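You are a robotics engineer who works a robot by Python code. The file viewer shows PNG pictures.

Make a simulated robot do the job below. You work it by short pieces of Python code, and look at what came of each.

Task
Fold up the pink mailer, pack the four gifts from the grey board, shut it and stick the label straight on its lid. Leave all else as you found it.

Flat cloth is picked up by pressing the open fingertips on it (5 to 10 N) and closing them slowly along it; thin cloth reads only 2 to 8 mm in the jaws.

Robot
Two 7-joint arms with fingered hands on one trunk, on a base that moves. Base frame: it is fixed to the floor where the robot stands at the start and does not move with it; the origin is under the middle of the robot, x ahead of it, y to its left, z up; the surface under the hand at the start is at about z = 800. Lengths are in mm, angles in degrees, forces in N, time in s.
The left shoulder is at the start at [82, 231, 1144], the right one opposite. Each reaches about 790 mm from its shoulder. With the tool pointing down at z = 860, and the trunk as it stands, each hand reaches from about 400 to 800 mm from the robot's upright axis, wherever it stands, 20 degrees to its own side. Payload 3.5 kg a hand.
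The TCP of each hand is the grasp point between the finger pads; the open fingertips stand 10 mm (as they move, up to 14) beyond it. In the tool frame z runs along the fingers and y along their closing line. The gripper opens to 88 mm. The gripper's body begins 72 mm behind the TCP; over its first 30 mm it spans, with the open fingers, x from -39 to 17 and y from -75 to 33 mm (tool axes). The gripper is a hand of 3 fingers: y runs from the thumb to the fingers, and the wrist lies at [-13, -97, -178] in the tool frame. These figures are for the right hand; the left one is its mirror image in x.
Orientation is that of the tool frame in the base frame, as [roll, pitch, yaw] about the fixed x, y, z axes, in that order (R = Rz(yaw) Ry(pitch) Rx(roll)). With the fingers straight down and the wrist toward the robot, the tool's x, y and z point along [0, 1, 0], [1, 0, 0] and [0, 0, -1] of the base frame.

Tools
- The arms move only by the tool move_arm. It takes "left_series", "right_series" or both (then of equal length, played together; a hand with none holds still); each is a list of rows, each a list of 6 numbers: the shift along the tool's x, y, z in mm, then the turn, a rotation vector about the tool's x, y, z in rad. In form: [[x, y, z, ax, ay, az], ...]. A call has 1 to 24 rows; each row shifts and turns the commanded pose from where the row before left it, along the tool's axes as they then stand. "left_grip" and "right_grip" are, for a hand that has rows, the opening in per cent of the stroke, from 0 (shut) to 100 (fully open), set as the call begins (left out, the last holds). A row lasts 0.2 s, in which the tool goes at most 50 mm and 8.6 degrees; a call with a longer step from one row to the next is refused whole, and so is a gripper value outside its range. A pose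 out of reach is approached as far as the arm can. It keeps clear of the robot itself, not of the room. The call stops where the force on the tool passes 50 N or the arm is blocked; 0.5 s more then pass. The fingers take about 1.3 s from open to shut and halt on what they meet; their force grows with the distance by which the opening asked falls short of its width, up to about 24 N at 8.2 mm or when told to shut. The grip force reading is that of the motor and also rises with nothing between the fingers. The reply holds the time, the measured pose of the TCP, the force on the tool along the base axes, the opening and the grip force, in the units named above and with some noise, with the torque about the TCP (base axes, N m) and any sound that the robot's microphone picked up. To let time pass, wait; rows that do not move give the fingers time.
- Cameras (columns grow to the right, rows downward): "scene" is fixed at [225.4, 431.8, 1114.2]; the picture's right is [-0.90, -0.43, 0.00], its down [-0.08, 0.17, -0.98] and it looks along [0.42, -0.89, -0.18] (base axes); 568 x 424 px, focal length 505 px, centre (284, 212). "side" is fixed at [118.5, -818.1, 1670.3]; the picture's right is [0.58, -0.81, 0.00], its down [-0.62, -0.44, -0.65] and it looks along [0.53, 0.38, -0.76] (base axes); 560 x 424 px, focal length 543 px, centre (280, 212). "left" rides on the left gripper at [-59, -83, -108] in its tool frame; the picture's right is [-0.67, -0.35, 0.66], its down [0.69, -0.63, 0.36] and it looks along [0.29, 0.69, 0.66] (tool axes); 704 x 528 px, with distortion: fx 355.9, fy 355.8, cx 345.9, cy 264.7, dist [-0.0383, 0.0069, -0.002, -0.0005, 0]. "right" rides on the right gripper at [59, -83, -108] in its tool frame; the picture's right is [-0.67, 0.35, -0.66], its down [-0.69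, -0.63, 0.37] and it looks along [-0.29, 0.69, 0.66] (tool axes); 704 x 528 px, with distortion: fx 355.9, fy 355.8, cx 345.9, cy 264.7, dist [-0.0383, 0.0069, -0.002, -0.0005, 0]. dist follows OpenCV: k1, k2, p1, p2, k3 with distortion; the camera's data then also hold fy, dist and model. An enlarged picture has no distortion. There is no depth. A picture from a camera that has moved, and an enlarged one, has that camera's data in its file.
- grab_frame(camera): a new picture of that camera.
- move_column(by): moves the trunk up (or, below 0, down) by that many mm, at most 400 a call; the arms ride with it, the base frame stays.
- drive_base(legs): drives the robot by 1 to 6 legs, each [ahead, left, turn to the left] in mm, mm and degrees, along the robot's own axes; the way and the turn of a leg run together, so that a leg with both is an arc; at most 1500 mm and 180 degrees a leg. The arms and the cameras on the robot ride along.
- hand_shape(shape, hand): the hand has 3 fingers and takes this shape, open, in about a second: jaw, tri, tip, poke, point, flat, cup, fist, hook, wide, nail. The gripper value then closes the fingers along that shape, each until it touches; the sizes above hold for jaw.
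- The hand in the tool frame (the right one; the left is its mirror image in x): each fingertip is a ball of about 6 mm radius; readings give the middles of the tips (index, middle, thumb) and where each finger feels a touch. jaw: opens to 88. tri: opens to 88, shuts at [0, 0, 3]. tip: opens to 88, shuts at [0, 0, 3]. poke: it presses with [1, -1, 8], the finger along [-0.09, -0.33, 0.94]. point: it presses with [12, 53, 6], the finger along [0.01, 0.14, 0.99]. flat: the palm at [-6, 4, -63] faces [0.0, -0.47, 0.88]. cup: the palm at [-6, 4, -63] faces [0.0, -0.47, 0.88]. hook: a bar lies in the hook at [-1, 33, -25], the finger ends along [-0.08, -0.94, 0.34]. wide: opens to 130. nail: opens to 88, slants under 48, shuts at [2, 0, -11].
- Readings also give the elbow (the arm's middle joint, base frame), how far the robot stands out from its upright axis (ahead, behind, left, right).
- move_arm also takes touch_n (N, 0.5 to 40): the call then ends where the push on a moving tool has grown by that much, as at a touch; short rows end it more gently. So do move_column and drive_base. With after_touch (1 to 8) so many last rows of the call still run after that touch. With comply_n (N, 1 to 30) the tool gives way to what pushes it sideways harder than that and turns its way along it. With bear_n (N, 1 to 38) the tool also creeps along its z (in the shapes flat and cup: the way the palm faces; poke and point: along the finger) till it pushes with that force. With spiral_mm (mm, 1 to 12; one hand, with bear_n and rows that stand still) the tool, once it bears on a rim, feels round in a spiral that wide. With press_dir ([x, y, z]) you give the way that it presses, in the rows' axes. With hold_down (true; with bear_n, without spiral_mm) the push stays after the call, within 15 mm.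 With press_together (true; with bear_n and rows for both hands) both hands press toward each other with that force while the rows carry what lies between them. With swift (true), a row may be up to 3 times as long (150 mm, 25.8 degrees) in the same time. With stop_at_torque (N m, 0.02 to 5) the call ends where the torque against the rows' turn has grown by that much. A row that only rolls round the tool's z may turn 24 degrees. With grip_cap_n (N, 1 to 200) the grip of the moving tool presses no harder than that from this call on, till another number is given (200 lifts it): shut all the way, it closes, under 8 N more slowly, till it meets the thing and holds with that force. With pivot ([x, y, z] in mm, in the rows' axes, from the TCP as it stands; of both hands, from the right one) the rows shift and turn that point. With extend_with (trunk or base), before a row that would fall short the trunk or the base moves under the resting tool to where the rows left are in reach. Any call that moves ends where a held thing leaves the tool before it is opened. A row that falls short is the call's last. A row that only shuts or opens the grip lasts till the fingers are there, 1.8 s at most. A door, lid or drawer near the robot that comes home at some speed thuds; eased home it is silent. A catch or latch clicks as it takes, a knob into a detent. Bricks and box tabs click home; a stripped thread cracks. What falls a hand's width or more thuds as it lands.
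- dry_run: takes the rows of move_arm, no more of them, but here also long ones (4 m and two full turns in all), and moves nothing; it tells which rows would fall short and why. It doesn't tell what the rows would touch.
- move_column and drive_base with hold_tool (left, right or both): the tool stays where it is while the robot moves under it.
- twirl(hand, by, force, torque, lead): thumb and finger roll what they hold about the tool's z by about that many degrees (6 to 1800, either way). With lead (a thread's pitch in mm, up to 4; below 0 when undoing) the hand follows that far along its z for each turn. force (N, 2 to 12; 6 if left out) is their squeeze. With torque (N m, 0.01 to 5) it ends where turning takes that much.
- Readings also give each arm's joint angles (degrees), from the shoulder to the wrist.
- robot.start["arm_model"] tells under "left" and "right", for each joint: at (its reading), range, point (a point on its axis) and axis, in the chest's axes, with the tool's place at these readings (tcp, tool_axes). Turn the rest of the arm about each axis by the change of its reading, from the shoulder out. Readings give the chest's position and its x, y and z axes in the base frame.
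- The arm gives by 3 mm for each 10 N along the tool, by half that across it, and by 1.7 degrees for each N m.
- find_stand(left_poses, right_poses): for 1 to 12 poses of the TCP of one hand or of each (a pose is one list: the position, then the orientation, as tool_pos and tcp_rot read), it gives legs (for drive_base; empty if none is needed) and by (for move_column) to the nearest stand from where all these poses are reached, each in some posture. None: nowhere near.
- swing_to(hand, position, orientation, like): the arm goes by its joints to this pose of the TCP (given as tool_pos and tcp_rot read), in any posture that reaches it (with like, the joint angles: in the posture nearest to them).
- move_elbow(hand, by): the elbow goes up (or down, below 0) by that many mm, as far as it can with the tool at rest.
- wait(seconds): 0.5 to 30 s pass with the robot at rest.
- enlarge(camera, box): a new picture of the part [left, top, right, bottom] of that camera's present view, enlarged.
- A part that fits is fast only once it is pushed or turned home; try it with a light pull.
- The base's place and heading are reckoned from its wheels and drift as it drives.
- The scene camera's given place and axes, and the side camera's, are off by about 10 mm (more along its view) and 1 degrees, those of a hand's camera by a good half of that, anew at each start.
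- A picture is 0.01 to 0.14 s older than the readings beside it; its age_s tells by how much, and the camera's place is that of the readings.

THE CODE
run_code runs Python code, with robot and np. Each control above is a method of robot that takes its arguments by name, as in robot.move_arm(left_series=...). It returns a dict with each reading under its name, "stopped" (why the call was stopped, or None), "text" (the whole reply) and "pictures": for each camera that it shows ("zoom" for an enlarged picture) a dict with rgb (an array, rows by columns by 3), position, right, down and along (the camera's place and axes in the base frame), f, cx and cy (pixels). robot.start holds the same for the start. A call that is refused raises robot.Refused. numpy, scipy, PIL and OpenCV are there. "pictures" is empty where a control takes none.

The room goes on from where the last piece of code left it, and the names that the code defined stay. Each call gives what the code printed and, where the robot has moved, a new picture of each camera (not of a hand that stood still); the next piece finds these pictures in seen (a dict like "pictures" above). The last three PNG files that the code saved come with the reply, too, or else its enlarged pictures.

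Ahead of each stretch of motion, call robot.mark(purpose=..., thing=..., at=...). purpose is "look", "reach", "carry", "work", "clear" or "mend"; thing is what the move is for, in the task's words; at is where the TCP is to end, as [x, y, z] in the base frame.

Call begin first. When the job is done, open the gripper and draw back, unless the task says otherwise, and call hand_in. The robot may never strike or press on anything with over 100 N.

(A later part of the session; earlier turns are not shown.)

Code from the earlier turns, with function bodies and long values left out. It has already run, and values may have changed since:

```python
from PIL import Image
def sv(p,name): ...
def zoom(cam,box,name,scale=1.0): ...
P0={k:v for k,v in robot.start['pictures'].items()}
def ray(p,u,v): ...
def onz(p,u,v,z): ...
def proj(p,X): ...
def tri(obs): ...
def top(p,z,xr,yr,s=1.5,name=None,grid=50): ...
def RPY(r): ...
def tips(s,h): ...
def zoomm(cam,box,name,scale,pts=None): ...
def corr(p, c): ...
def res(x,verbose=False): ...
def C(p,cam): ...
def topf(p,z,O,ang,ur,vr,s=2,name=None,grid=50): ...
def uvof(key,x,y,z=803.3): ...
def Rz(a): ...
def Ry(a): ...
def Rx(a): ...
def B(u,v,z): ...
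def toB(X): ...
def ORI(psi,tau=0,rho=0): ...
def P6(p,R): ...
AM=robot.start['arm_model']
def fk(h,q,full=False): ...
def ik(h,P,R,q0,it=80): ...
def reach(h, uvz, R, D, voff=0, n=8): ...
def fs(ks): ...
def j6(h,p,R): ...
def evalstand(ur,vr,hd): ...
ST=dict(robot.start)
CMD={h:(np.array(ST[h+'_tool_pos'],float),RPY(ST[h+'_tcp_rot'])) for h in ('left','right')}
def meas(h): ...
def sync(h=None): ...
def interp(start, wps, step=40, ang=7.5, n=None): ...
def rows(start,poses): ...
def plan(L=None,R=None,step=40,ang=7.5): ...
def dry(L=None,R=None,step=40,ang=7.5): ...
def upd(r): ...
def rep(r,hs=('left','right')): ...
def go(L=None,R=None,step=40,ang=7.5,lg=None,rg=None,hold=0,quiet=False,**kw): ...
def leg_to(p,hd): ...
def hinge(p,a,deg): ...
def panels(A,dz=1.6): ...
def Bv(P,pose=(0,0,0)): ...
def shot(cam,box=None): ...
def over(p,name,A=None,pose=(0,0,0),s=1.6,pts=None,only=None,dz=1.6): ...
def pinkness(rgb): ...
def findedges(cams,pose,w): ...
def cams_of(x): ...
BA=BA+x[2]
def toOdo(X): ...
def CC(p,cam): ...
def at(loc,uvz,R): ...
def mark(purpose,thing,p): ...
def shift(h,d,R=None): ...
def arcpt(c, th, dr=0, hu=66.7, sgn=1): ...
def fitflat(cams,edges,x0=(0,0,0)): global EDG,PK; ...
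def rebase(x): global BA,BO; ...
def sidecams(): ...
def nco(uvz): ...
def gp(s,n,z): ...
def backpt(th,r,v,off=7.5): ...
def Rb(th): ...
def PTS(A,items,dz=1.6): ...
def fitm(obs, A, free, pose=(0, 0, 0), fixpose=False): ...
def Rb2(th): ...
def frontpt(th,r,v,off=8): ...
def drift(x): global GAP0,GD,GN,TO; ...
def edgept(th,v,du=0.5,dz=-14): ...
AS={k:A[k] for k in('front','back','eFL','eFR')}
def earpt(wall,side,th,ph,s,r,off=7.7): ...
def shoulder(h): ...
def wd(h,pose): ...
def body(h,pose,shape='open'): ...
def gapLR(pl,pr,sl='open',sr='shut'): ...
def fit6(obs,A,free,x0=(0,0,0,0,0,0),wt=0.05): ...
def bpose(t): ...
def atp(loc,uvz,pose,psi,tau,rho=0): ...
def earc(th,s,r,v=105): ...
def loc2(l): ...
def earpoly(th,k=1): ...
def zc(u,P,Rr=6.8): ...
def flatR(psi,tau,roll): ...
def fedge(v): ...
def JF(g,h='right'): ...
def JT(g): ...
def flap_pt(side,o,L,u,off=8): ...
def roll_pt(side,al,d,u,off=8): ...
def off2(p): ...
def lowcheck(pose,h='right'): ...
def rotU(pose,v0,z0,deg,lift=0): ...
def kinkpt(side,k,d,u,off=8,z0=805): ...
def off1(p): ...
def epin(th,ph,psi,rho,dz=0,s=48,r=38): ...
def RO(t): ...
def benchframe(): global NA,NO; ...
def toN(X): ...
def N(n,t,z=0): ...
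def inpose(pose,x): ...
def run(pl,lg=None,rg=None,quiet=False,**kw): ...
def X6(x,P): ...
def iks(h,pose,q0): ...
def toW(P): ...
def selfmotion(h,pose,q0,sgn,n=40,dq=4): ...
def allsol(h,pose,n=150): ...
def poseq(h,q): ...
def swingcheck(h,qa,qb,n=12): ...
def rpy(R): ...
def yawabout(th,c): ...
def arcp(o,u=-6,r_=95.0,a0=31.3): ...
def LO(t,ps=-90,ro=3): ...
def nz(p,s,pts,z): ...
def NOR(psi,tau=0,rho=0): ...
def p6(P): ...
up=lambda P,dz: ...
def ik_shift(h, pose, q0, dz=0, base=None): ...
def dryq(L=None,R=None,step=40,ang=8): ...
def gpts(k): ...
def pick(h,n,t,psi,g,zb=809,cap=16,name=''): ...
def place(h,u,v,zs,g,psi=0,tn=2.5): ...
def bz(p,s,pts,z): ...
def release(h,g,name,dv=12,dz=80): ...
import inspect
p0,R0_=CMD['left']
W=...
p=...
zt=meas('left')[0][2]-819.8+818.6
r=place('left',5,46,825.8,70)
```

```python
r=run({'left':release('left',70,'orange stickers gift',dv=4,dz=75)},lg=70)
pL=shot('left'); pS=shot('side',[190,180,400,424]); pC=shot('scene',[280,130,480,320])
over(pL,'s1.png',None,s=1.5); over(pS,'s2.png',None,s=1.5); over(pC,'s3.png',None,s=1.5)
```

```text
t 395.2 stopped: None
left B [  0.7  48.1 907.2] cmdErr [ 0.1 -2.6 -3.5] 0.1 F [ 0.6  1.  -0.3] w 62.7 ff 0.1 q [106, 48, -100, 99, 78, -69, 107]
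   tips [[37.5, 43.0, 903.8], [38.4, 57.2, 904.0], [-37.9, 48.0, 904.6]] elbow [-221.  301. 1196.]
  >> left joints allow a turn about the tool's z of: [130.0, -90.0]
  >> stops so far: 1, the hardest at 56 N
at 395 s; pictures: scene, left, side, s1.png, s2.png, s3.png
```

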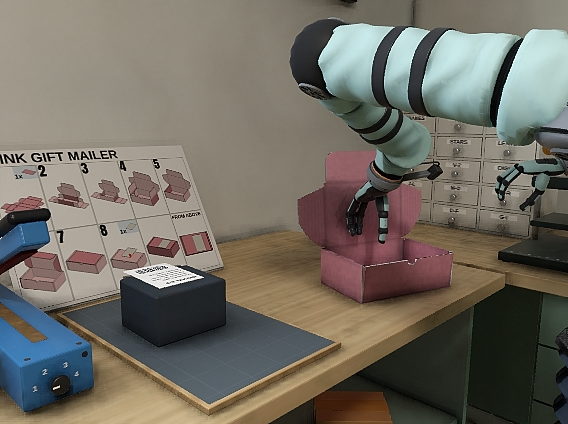

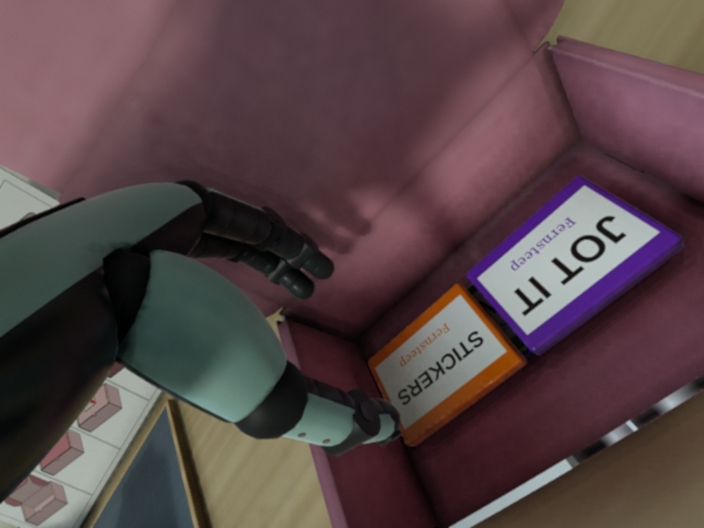

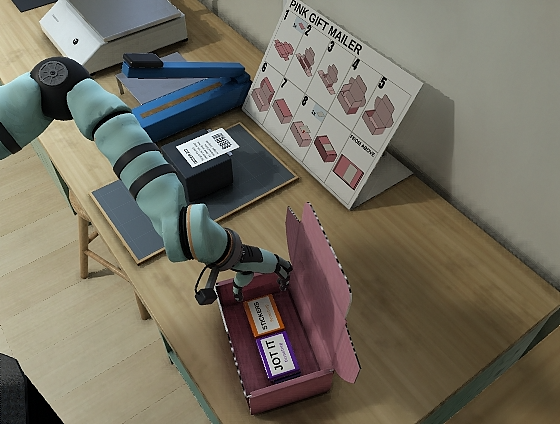

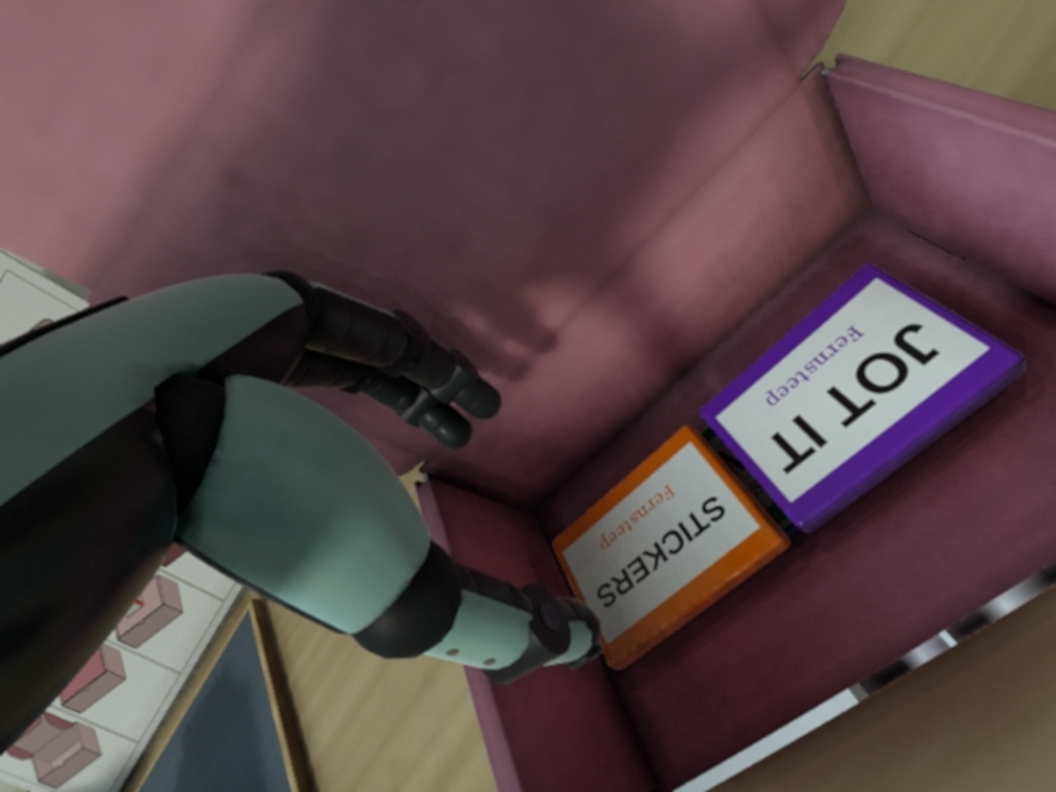

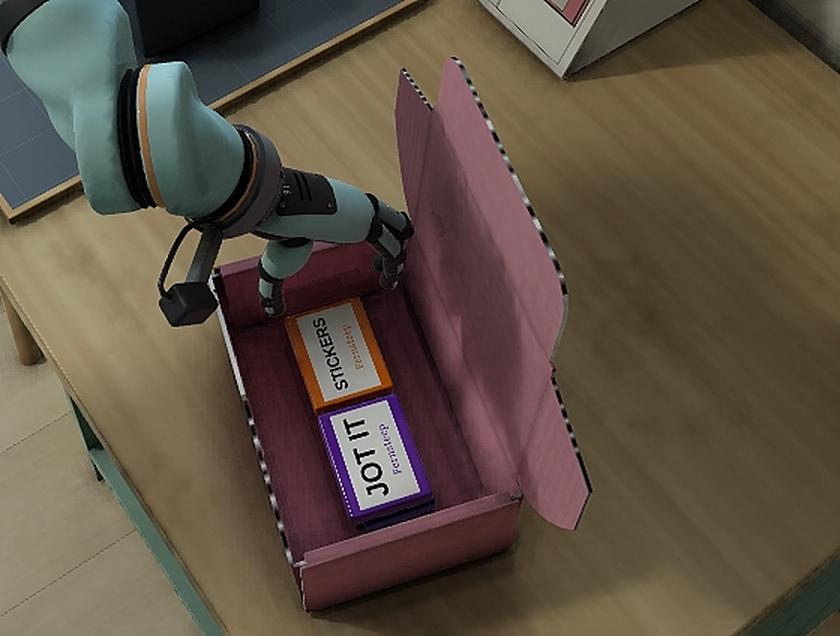

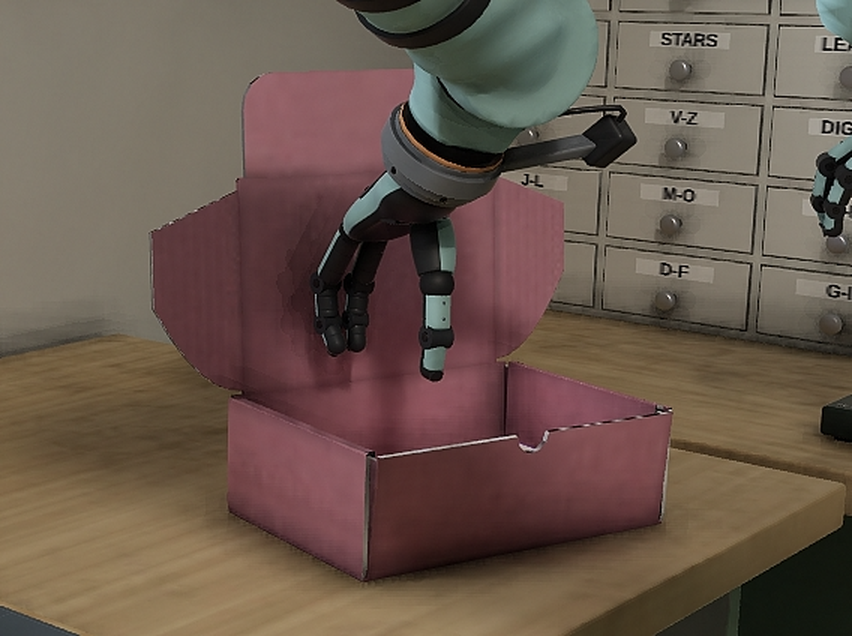

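```python
A={**AS,'back':85,'lid':1,'front':86}
over(pS,'s2.png',A,s=1.5,only=['lid','tuck','w','back','front','o']); over(pC,'s3.png',A,s=1.5,only=['lid','tuck','w','back','front','o']); over(pL,'s1.png',A,s=1.5,only=['lid','tuck','w','back','front','o'])
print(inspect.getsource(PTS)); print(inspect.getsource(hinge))
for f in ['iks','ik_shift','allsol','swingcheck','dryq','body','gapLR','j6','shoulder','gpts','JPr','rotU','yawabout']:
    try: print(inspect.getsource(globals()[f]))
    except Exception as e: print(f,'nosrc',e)
```

```text
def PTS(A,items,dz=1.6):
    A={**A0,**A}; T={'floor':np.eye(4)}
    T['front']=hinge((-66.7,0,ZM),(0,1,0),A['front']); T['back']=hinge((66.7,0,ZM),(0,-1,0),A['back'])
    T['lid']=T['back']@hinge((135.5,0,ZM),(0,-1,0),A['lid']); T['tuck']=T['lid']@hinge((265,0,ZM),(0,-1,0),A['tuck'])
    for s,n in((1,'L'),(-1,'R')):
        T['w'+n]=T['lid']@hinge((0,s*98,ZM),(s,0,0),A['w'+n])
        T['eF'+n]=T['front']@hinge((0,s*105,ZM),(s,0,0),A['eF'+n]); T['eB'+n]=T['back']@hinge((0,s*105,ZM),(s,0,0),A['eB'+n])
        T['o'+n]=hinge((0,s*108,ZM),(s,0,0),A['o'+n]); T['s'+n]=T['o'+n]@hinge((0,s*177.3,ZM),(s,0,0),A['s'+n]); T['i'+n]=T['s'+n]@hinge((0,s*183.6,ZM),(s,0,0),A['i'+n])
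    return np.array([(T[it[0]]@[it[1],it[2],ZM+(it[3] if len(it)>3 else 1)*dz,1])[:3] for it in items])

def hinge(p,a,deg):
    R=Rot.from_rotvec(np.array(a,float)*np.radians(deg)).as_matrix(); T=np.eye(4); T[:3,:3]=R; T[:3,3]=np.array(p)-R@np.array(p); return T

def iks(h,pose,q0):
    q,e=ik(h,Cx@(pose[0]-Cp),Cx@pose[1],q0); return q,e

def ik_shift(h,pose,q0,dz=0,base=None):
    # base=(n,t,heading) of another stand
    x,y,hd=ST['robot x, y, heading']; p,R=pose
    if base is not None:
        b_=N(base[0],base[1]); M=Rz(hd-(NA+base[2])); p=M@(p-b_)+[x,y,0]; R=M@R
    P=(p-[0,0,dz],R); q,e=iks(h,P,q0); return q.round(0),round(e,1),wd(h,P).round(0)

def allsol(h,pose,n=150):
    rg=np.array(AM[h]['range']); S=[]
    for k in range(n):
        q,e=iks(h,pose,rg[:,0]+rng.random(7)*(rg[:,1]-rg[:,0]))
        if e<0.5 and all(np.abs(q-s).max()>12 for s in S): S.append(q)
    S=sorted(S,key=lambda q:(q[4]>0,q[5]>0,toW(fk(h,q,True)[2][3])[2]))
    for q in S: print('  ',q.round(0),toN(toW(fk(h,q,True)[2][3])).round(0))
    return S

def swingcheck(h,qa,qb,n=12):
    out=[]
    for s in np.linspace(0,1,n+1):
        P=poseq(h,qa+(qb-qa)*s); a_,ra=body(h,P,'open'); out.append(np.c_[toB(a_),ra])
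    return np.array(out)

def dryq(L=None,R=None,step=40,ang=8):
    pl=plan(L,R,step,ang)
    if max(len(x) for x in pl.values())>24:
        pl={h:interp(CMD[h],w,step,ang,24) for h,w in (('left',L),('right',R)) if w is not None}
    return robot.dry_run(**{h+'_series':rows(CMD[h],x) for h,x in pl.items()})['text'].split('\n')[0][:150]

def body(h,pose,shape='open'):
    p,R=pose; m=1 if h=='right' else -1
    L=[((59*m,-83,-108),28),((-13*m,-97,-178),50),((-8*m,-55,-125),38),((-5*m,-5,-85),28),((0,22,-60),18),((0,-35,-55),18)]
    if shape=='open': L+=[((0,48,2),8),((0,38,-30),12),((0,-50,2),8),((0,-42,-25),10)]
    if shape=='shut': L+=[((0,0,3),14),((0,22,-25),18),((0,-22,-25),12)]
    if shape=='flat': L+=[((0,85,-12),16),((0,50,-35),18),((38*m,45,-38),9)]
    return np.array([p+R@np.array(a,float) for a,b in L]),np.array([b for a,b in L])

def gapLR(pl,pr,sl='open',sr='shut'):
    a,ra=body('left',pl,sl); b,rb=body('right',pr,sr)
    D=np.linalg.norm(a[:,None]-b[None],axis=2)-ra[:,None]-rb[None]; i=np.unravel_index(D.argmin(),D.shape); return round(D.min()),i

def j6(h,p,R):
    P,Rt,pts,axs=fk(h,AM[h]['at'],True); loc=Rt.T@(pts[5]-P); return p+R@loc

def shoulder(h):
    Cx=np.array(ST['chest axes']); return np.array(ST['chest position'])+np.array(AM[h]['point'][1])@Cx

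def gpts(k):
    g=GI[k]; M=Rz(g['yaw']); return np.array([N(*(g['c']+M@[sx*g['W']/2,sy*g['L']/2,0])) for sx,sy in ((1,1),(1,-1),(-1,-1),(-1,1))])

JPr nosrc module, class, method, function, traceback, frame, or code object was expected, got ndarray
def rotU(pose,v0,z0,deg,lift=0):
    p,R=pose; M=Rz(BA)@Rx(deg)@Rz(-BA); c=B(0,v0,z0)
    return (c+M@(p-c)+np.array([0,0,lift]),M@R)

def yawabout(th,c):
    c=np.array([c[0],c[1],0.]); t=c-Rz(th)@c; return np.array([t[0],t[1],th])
at 395 s; pictures: s2.png, s3.png, s1.png
```

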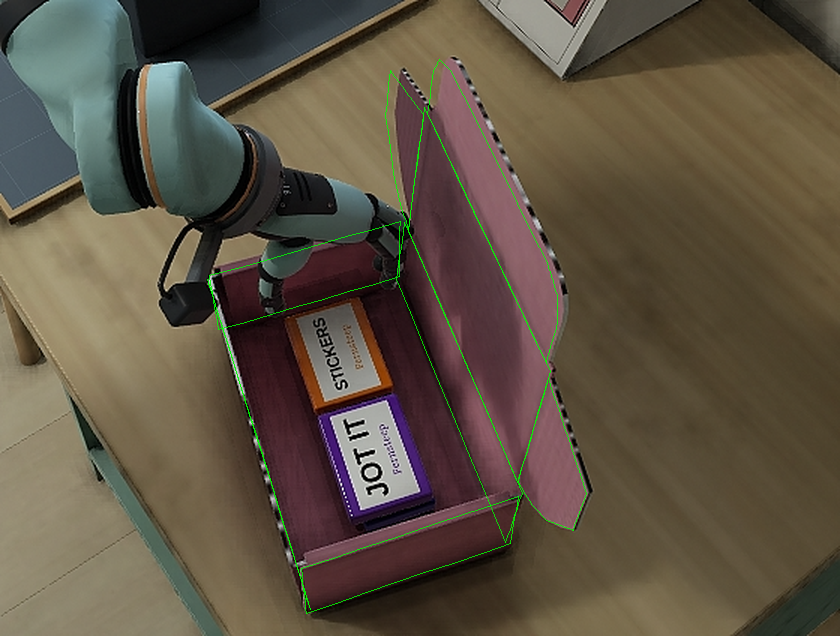

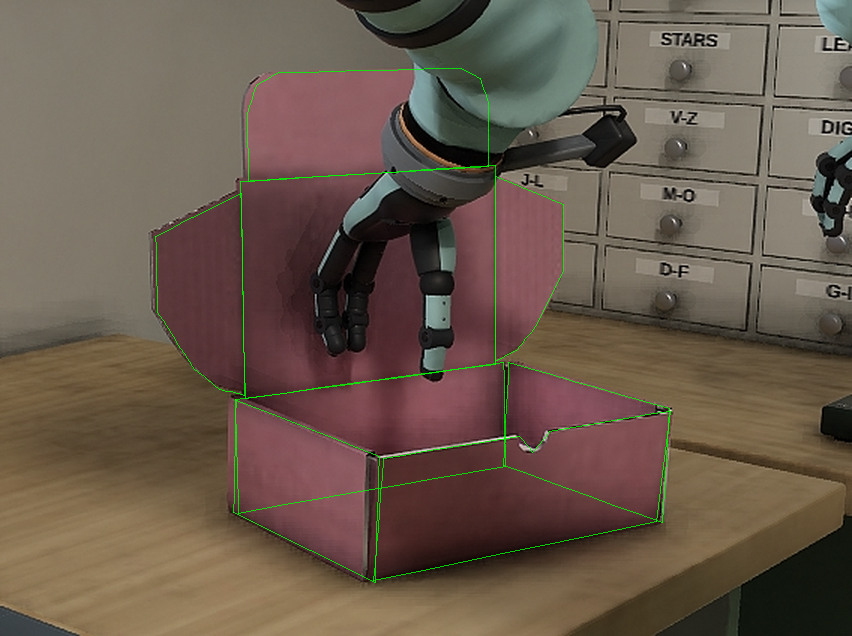

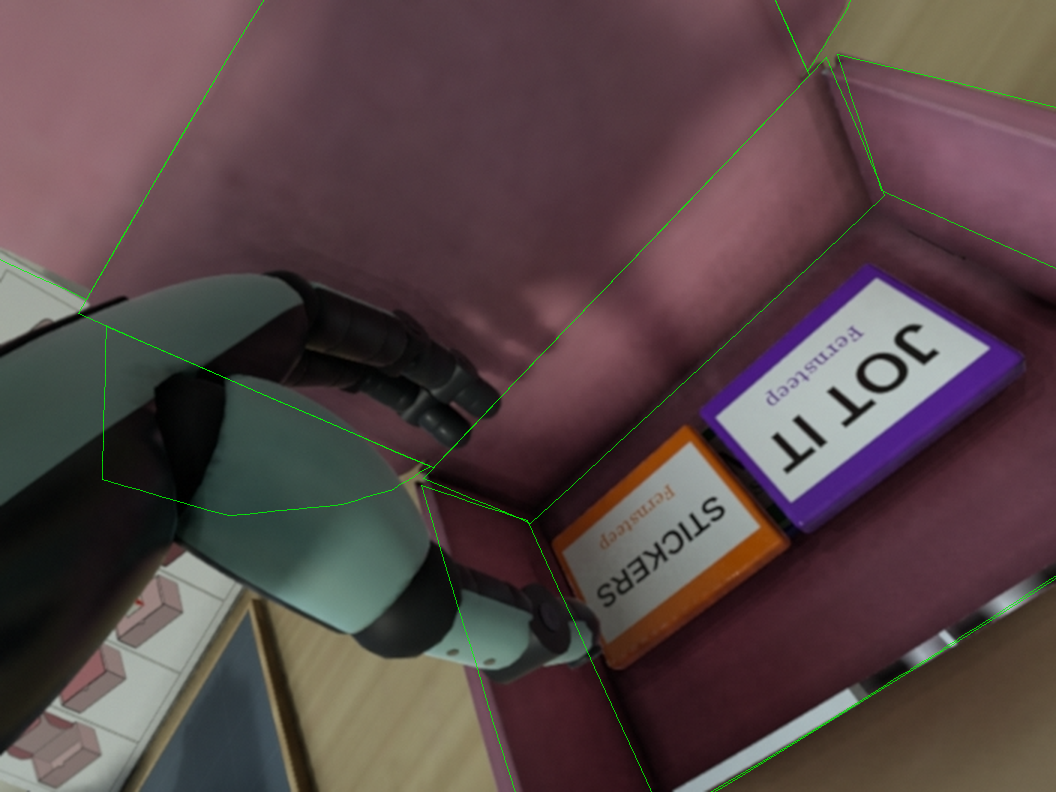

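```python
p=shot('scene',[0,140,230,320]); over(p,'s1.png',None,s=1.6)
p=shot('side',[235,0,430,215]); over(p,'s2.png',None,s=1.8)
p=shot('side',[160,115,250,205]); over(p,'s3.png',None,s=1.5)
```

```text
at 395 s; pictures: s1.png, s2.png, s3.png
```

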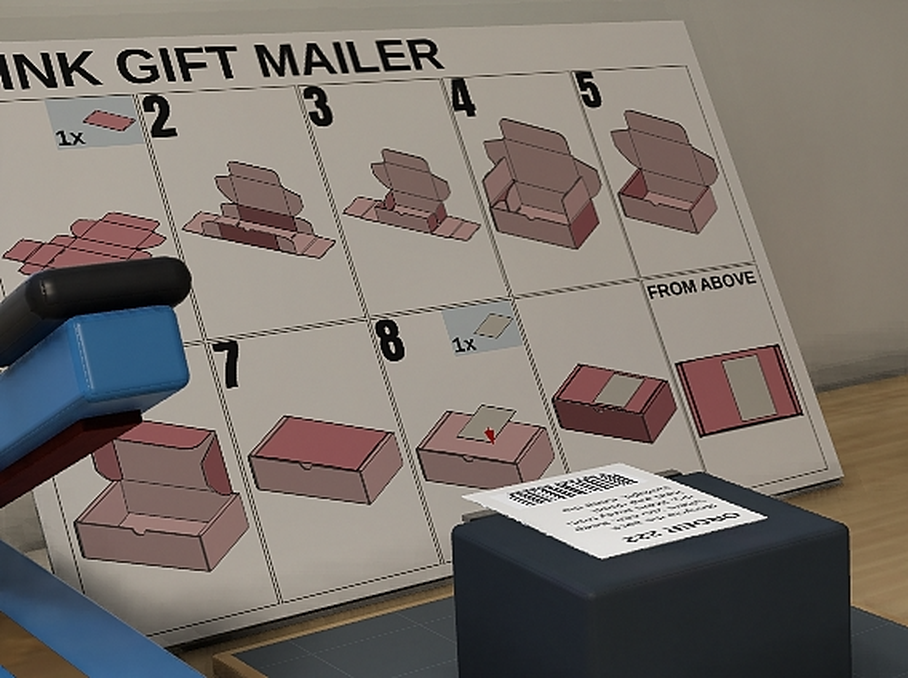

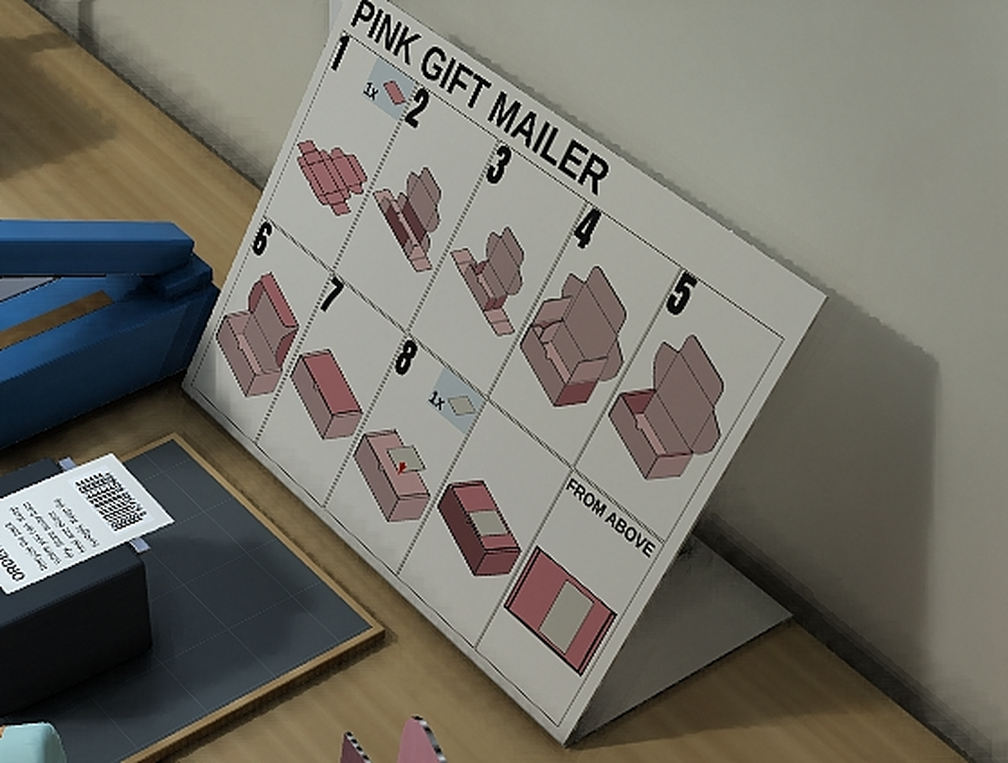

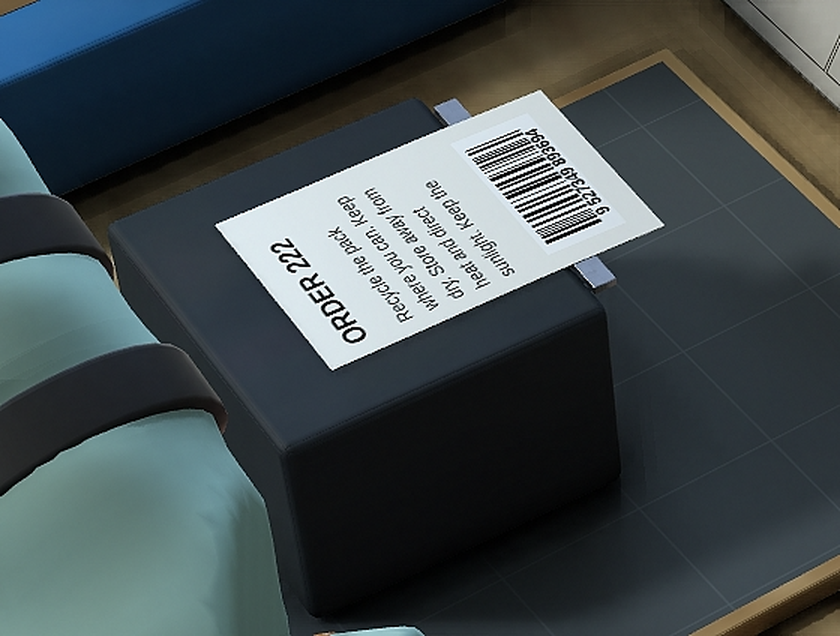

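```python
Cx=np.array(ST['chest axes']); Cp=np.array(ST['chest position'])
nt=np.array([0,-0.47,0.88]); nt/=np.linalg.norm(nt); ft=np.array([0,nt[2],-nt[1]]); Tt=np.c_[[1,0,0],ft,nt]
def FO(f,n):
    f=np.array(f,float); f/=np.linalg.norm(f); n=np.array(n,float); n-=f*(f@n); n/=np.linalg.norm(n)
    return Rz(BA)@np.c_[np.cross(f,n),f,n]@Tt.T
def FW(h,gam,pit=0):
    s=1 if h=='left' else -1; g=np.radians(gam); a=np.radians(pit)
    M=Ry(pit)
    return FO(M@[np.cos(g),-s*np.sin(g),0],M@[-np.sin(g),-s*np.cos(g),0])
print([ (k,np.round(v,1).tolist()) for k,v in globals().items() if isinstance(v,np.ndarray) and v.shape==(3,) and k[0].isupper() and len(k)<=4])
print(AM['left']['range'],AM['right']['range'])
print('shoulders',toB(shoulder('left')),toB(shoulder('right')))
FT=np.array([0,88,-16.])
for h in ('left','right'):
    s=1 if h=='left' else -1
    for pit in (0,15):
        q=np.array(ST[h+'_joint angles'])
        for uvz in [(60,s*200,958),(110,s*152,958),(50,s*97,958),(-20,s*97,893)]:
            P=at(FT,uvz,FW(h,30,pit)); q,e=iks(h,P,q); print(h,pit,uvz,q.round(0),round(e,1),wd(h,P).round(0),'elbowN',toN(toW(fk(h,q,True)[2][3])).round(0))
```

```text
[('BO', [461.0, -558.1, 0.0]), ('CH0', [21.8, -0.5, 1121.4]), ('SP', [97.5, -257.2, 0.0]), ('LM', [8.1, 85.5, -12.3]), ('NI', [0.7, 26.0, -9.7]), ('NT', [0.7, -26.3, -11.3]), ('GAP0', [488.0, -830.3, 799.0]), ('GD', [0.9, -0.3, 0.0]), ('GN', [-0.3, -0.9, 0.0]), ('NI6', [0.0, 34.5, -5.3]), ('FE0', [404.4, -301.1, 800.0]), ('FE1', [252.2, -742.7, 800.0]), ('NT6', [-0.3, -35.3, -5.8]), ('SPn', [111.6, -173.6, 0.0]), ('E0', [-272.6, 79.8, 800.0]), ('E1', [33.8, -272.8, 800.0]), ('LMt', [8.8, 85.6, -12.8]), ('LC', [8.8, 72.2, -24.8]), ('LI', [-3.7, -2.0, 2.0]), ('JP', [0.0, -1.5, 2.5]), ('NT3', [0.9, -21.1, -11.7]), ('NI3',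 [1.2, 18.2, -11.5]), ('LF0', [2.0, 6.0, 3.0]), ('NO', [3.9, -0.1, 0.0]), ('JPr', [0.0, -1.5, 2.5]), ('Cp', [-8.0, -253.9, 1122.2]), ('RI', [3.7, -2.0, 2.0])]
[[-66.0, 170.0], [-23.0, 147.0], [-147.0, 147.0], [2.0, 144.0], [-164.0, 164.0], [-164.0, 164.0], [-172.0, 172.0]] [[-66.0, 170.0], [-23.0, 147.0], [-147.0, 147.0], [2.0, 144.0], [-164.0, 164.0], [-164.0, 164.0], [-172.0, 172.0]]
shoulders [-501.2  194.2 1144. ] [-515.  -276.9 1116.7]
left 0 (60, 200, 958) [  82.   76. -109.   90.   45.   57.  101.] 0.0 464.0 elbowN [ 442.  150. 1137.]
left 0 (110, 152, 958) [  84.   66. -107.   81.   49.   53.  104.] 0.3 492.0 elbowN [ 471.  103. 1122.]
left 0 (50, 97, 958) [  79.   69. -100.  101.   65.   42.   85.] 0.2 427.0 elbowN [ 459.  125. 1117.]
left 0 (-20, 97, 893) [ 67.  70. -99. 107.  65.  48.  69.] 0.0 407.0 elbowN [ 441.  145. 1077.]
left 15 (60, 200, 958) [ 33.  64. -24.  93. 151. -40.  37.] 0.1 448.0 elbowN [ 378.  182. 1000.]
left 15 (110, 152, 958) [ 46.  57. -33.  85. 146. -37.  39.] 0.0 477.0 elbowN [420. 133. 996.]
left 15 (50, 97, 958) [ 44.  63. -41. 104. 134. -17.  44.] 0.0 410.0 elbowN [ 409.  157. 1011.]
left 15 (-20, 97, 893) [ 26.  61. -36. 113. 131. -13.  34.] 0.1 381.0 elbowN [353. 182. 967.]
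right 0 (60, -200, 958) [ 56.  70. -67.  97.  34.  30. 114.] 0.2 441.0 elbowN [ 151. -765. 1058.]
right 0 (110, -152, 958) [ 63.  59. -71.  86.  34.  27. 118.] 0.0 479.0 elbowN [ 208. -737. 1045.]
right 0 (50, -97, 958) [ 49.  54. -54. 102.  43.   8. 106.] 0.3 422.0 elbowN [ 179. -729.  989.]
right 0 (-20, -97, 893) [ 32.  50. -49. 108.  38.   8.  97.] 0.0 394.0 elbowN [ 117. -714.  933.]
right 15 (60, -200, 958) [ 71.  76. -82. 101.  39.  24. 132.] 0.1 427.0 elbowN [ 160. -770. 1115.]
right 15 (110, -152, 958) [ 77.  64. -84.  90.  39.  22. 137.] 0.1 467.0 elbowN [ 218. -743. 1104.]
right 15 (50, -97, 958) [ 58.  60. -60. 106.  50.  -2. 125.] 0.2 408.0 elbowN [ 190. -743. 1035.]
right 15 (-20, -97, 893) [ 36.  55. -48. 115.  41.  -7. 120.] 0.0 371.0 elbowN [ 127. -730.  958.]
at 395 s; pictures: none, as the robot has not moved
```

```python
print('right elbow now',toN(ST['right_elbow']).round(0),'left',toN(ST['left_elbow']).round(0))
p=shot('scene'); over(p,'s1.png',None,s=2,pts=[N(151,-765,1058),N(208,-737,1045),N(117,-714,933),N(400,-640,945)])
print(proj(p,np.array([N(151,-765,1058),N(208,-737,1045),N(117,-714,933),N(400,-640,945)])).round(0))
print(nz(p,1,[(498,251),(520,262),(568,272),(540,240)],800).round(0))
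p=shot('right'); over(p,'s2.png',None,s=1.5)
p=shot('side'); over(p,'s3.png',None,s=2,pts=[N(151,-765,1058),N(208,-737,1045),N(117,-714,933),N(400,-640,945)])
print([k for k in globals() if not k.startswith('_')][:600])
```

```text
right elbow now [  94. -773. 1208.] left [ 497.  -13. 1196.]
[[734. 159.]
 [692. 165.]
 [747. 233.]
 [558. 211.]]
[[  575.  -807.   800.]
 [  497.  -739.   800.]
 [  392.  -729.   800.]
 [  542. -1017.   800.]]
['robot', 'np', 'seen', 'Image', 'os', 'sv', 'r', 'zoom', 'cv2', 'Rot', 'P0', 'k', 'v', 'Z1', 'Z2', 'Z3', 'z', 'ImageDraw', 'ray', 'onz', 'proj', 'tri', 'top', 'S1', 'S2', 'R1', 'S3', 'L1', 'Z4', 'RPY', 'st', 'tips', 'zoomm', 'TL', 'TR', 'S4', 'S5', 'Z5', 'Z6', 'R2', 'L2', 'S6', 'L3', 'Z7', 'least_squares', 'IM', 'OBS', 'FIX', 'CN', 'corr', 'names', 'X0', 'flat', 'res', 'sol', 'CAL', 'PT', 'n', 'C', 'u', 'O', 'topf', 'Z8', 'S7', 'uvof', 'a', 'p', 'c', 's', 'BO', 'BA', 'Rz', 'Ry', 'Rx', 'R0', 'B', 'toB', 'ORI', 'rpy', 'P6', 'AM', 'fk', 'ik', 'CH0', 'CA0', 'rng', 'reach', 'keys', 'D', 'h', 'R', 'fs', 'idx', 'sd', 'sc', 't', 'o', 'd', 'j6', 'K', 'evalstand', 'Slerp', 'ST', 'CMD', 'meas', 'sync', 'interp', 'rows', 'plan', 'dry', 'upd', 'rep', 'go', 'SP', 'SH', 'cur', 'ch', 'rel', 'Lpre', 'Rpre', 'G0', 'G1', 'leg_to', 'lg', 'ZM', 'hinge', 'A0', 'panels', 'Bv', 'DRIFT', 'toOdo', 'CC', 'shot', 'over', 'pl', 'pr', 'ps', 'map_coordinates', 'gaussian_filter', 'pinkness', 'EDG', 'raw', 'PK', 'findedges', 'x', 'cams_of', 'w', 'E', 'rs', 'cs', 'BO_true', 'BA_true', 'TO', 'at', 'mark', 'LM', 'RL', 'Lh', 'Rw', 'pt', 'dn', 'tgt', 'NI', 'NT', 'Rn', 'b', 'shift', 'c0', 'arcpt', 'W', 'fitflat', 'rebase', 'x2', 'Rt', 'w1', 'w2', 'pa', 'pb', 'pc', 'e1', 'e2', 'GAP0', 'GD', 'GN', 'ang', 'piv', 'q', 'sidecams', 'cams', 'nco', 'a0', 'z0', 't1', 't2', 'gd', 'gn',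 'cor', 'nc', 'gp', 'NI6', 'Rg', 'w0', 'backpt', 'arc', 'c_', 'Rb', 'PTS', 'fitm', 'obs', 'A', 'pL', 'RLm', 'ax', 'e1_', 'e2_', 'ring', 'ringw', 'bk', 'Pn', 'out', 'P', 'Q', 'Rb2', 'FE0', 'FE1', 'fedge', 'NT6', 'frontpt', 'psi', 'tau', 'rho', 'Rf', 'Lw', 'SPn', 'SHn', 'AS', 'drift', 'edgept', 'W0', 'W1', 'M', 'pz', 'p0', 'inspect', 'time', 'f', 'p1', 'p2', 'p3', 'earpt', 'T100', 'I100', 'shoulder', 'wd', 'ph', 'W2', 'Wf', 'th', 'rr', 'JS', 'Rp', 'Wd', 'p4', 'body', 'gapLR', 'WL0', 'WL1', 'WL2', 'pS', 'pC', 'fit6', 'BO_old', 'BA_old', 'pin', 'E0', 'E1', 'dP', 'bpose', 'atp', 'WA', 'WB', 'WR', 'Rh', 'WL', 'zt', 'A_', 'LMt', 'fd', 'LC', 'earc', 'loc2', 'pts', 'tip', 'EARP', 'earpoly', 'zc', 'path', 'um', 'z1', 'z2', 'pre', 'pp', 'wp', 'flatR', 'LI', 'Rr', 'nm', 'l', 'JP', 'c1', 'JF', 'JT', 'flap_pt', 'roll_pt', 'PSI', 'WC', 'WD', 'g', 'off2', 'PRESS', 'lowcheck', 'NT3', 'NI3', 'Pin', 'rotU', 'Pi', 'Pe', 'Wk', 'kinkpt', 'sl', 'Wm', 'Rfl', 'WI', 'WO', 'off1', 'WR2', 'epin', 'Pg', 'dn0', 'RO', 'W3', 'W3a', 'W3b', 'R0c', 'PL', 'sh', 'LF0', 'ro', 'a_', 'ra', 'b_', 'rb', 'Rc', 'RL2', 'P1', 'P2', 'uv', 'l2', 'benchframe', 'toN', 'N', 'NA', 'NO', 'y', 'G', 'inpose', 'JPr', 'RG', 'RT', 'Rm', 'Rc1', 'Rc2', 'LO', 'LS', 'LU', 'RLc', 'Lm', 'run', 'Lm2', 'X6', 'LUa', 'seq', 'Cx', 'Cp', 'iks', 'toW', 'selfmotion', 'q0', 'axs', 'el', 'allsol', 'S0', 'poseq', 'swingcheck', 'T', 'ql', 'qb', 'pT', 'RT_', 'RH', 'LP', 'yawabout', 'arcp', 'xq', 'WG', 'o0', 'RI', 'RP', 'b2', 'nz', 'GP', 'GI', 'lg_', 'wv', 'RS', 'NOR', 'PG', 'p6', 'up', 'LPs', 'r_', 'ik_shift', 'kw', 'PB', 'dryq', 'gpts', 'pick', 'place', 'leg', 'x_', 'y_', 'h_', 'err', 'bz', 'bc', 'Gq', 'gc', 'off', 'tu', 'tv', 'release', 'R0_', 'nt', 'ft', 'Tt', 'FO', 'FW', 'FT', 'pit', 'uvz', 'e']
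at 395 s; pictures: s1.png, s2.png, s3.png
```

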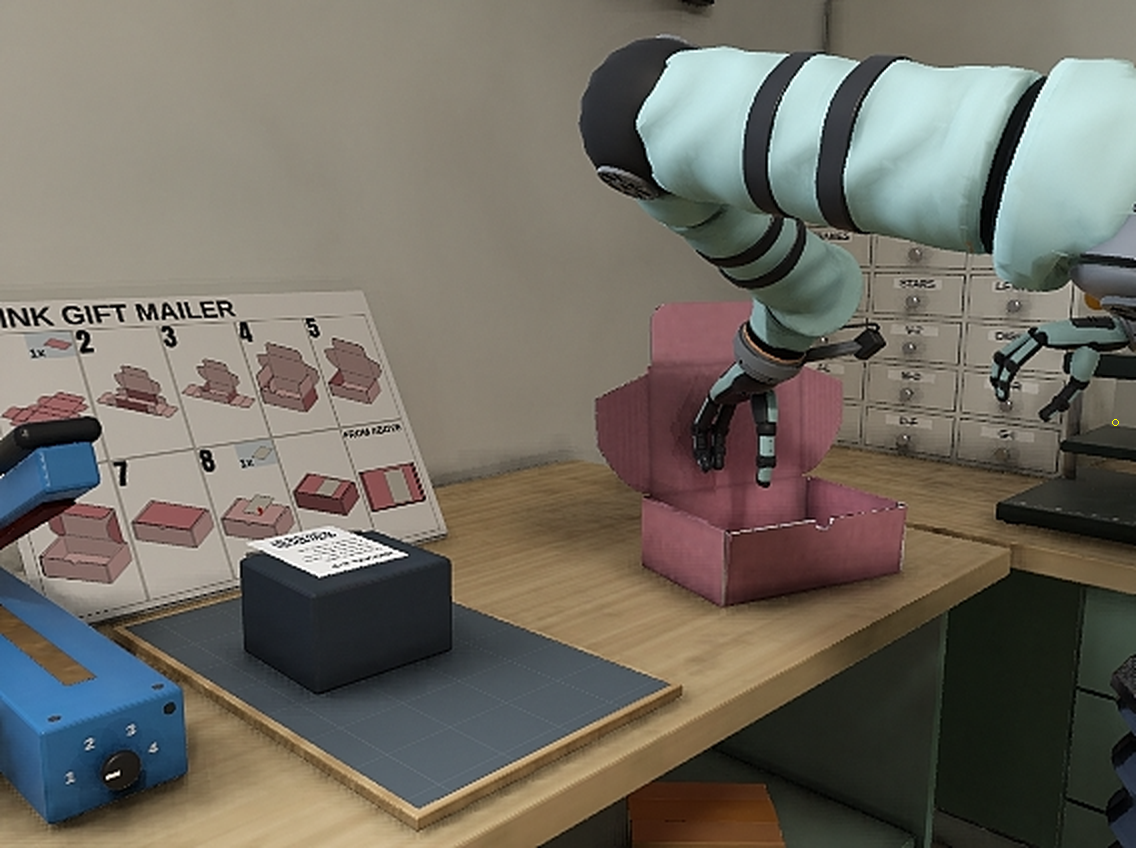

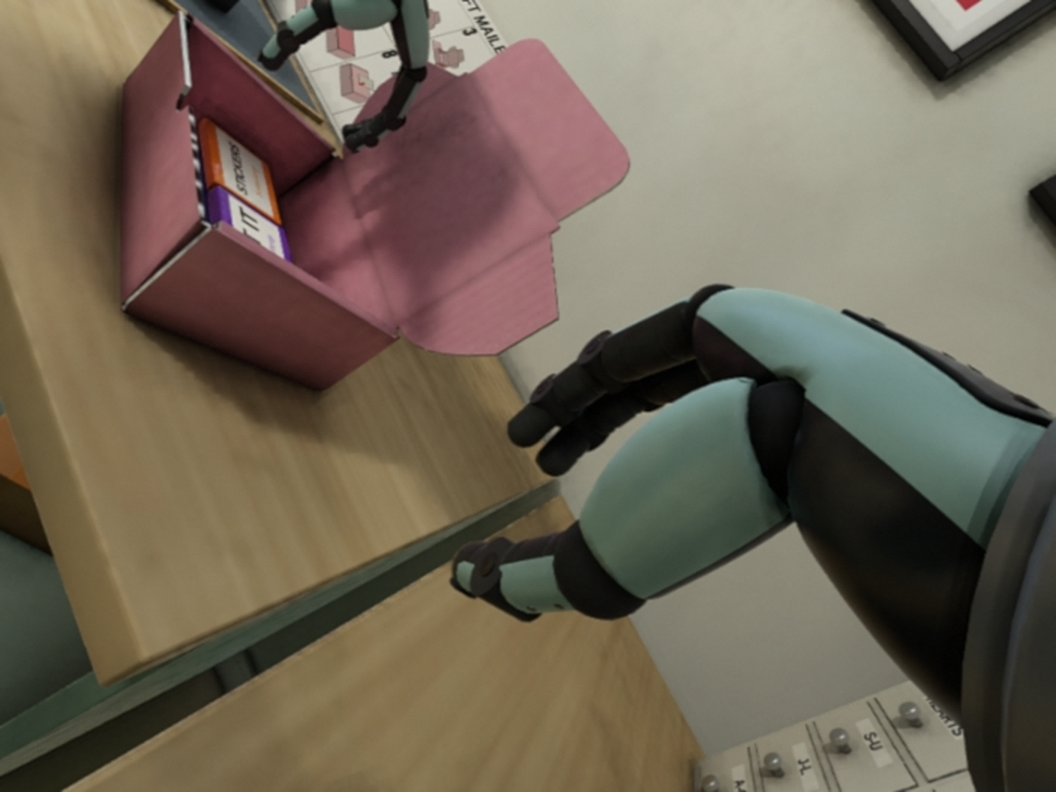

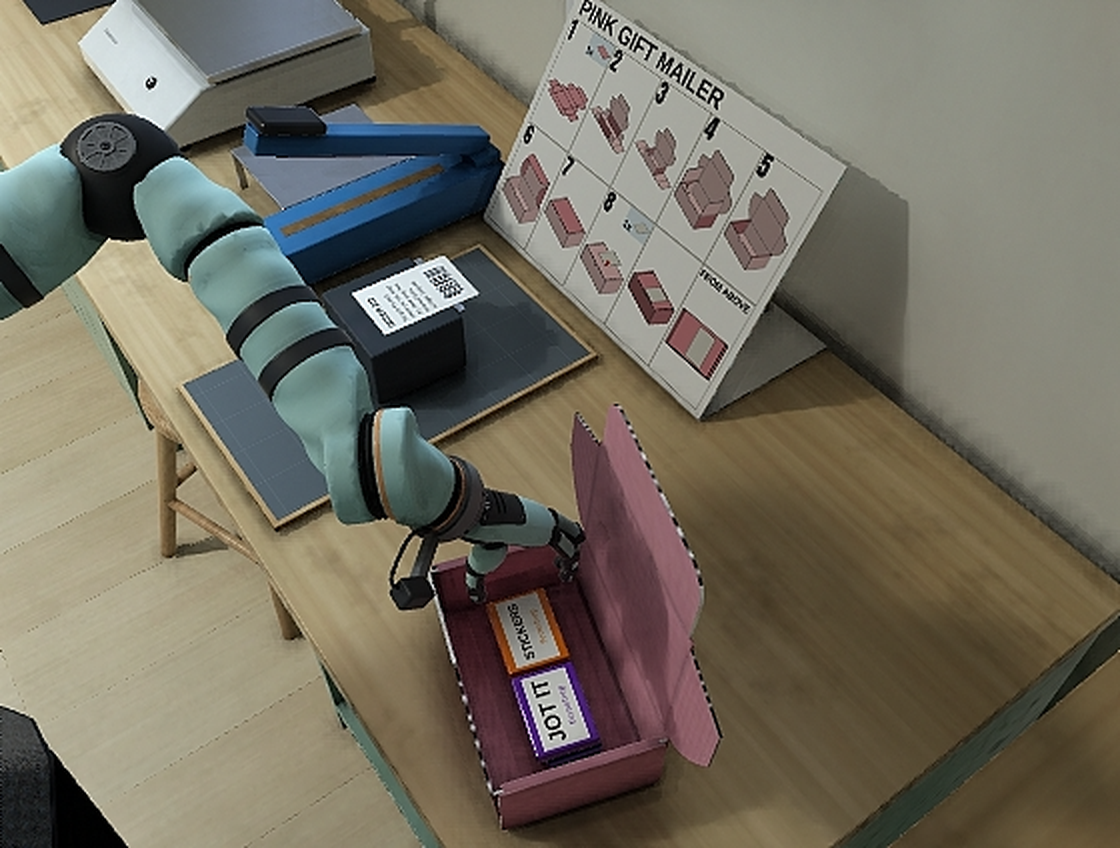

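```python
pz=shot('scene',[440,90,568,300]); over(pz,'s1.png',None,s=2.2)
def listpics():
    out=[]
    for k,v in list(globals().items()):
        if isinstance(v,dict) and 'rgb' in v: out.append((k,v))
        elif isinstance(v,dict):
            for kk,vv in v.items():
                if isinstance(vv,dict) and 'rgb' in vv: out.append((f'{k}.{kk}',vv))
    return out
X=N(450,-820,1000)
for k,v in listpics():
    try:
        d=X-np.array(v['position']); 
        if d@np.array(v['along'])>0:
            uv=proj(v,X[None])[0]; H_,W_=np.asarray(v['rgb']).shape[:2]
            if 0<uv[0]<W_ and 0<uv[1]<H_: print(k,uv.round(0),toN(v['position']).round(0))
    except Exception as e: pass
```

```text
seen.scene [565. 166.] [  58.  482. 1114.]
P0.scene [565. 166.] [  58.  482. 1114.]
S7 [563.  26.] [  58.  482. 1114.]
pz [554. 174.] [  94.  470. 1117.]
at 395 s; pictures: s1.png
```

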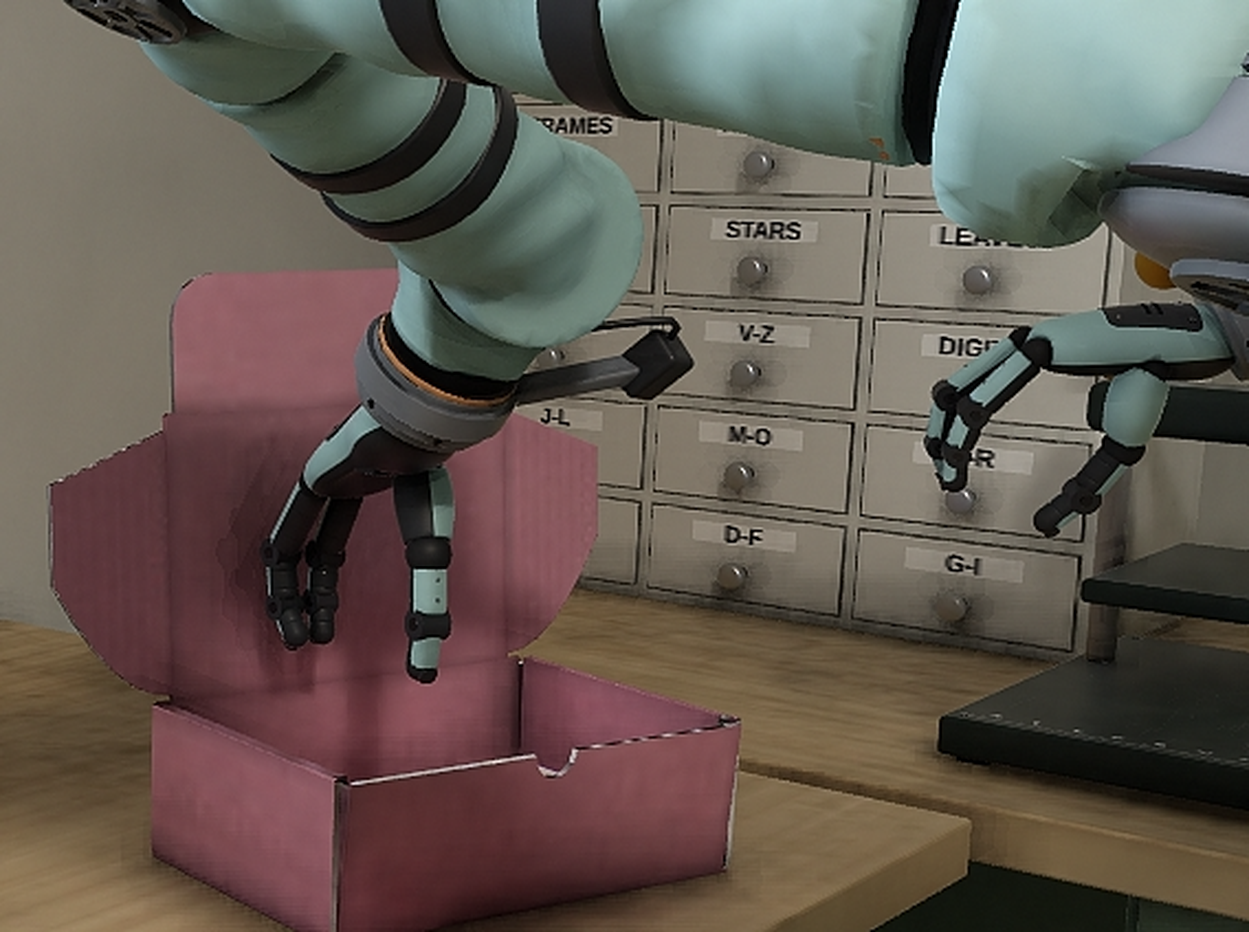

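```python
s_=2.2
print('base corner',nz(pz,s_,[(940,752),(1249,808)],803).round(0),nz(pz,s_,[(940,716),(1100,660),(1160,640)],826).round(0))
def onplane(p,px,axis,val):
    a=toN(np.array(p['position'])); b=toN(onz(p,px[0],px[1],700)) if True else None
    d=toN(np.array(p['position'])+ray(p,px[0],px[1]))-a
    return a+d*(val-a[axis])/d[axis]
for nm,px in [('platen corner',(1083,585)),('crossbar end',(1095,405)),('ball',(1155,270))]:
    for tt in (-760,-800,-850,-900): print(nm,onplane(pz,(px[0]/s_,px[1]/s_),1,tt).round(0))
im=Image.fromarray(np.asarray(P0['scene']['rgb']).astype(np.uint8)).crop((400,60,568,320)).resize((672,1040),Image.LANCZOS); im.save('s1.png')
```

```text
base corner [[ 538. -715.  803.]
 [ 390. -718.  803.]] [[ 535. -701.  826.]
 [ 521. -902.  826.]
 [ 515. -986.  826.]]
platen corner [[-397502.  618784. 8098275.]
 [  -1137.    -760.    -113.]]
platen corner [[-410429.  638888. 8361540.]
 [  -1177.    -800.    -153.]]
platen corner [[-426588.  664017. 8690622.]
 [  -1227.    -850.    -203.]]
platen corner [[-442747.  689147. 9019704.]
 [  -1277.    -900.    -253.]]
crossbar end [[ -391689.   613097. 13976211.]
 [   -1137.     -760.     -113.]]
crossbar end [[ -404427.   633016. 14430588.]
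 [   -1177.     -800.     -153.]]
crossbar end [[ -420350.   657914. 14998559.]
 [   -1227.     -850.     -203.]]
crossbar end [[ -436272.   682812. 15566531.]
 [   -1277.     -900.     -253.]]
ball [[ -411673.   607519. 30916838.]
 [   -1137.     -760.     -113.]]
ball [[ -425061.   627257. 31922012.]
 [   -1177.     -800.     -153.]]
ball [[ -441796.   651928. 33178478.]
 [   -1227.     -850.     -203.]]
ball [[ -458531.   676600. 34434945.]
 [   -1277.     -900.     -253.]]
at 395 s; pictures: s1.png
```

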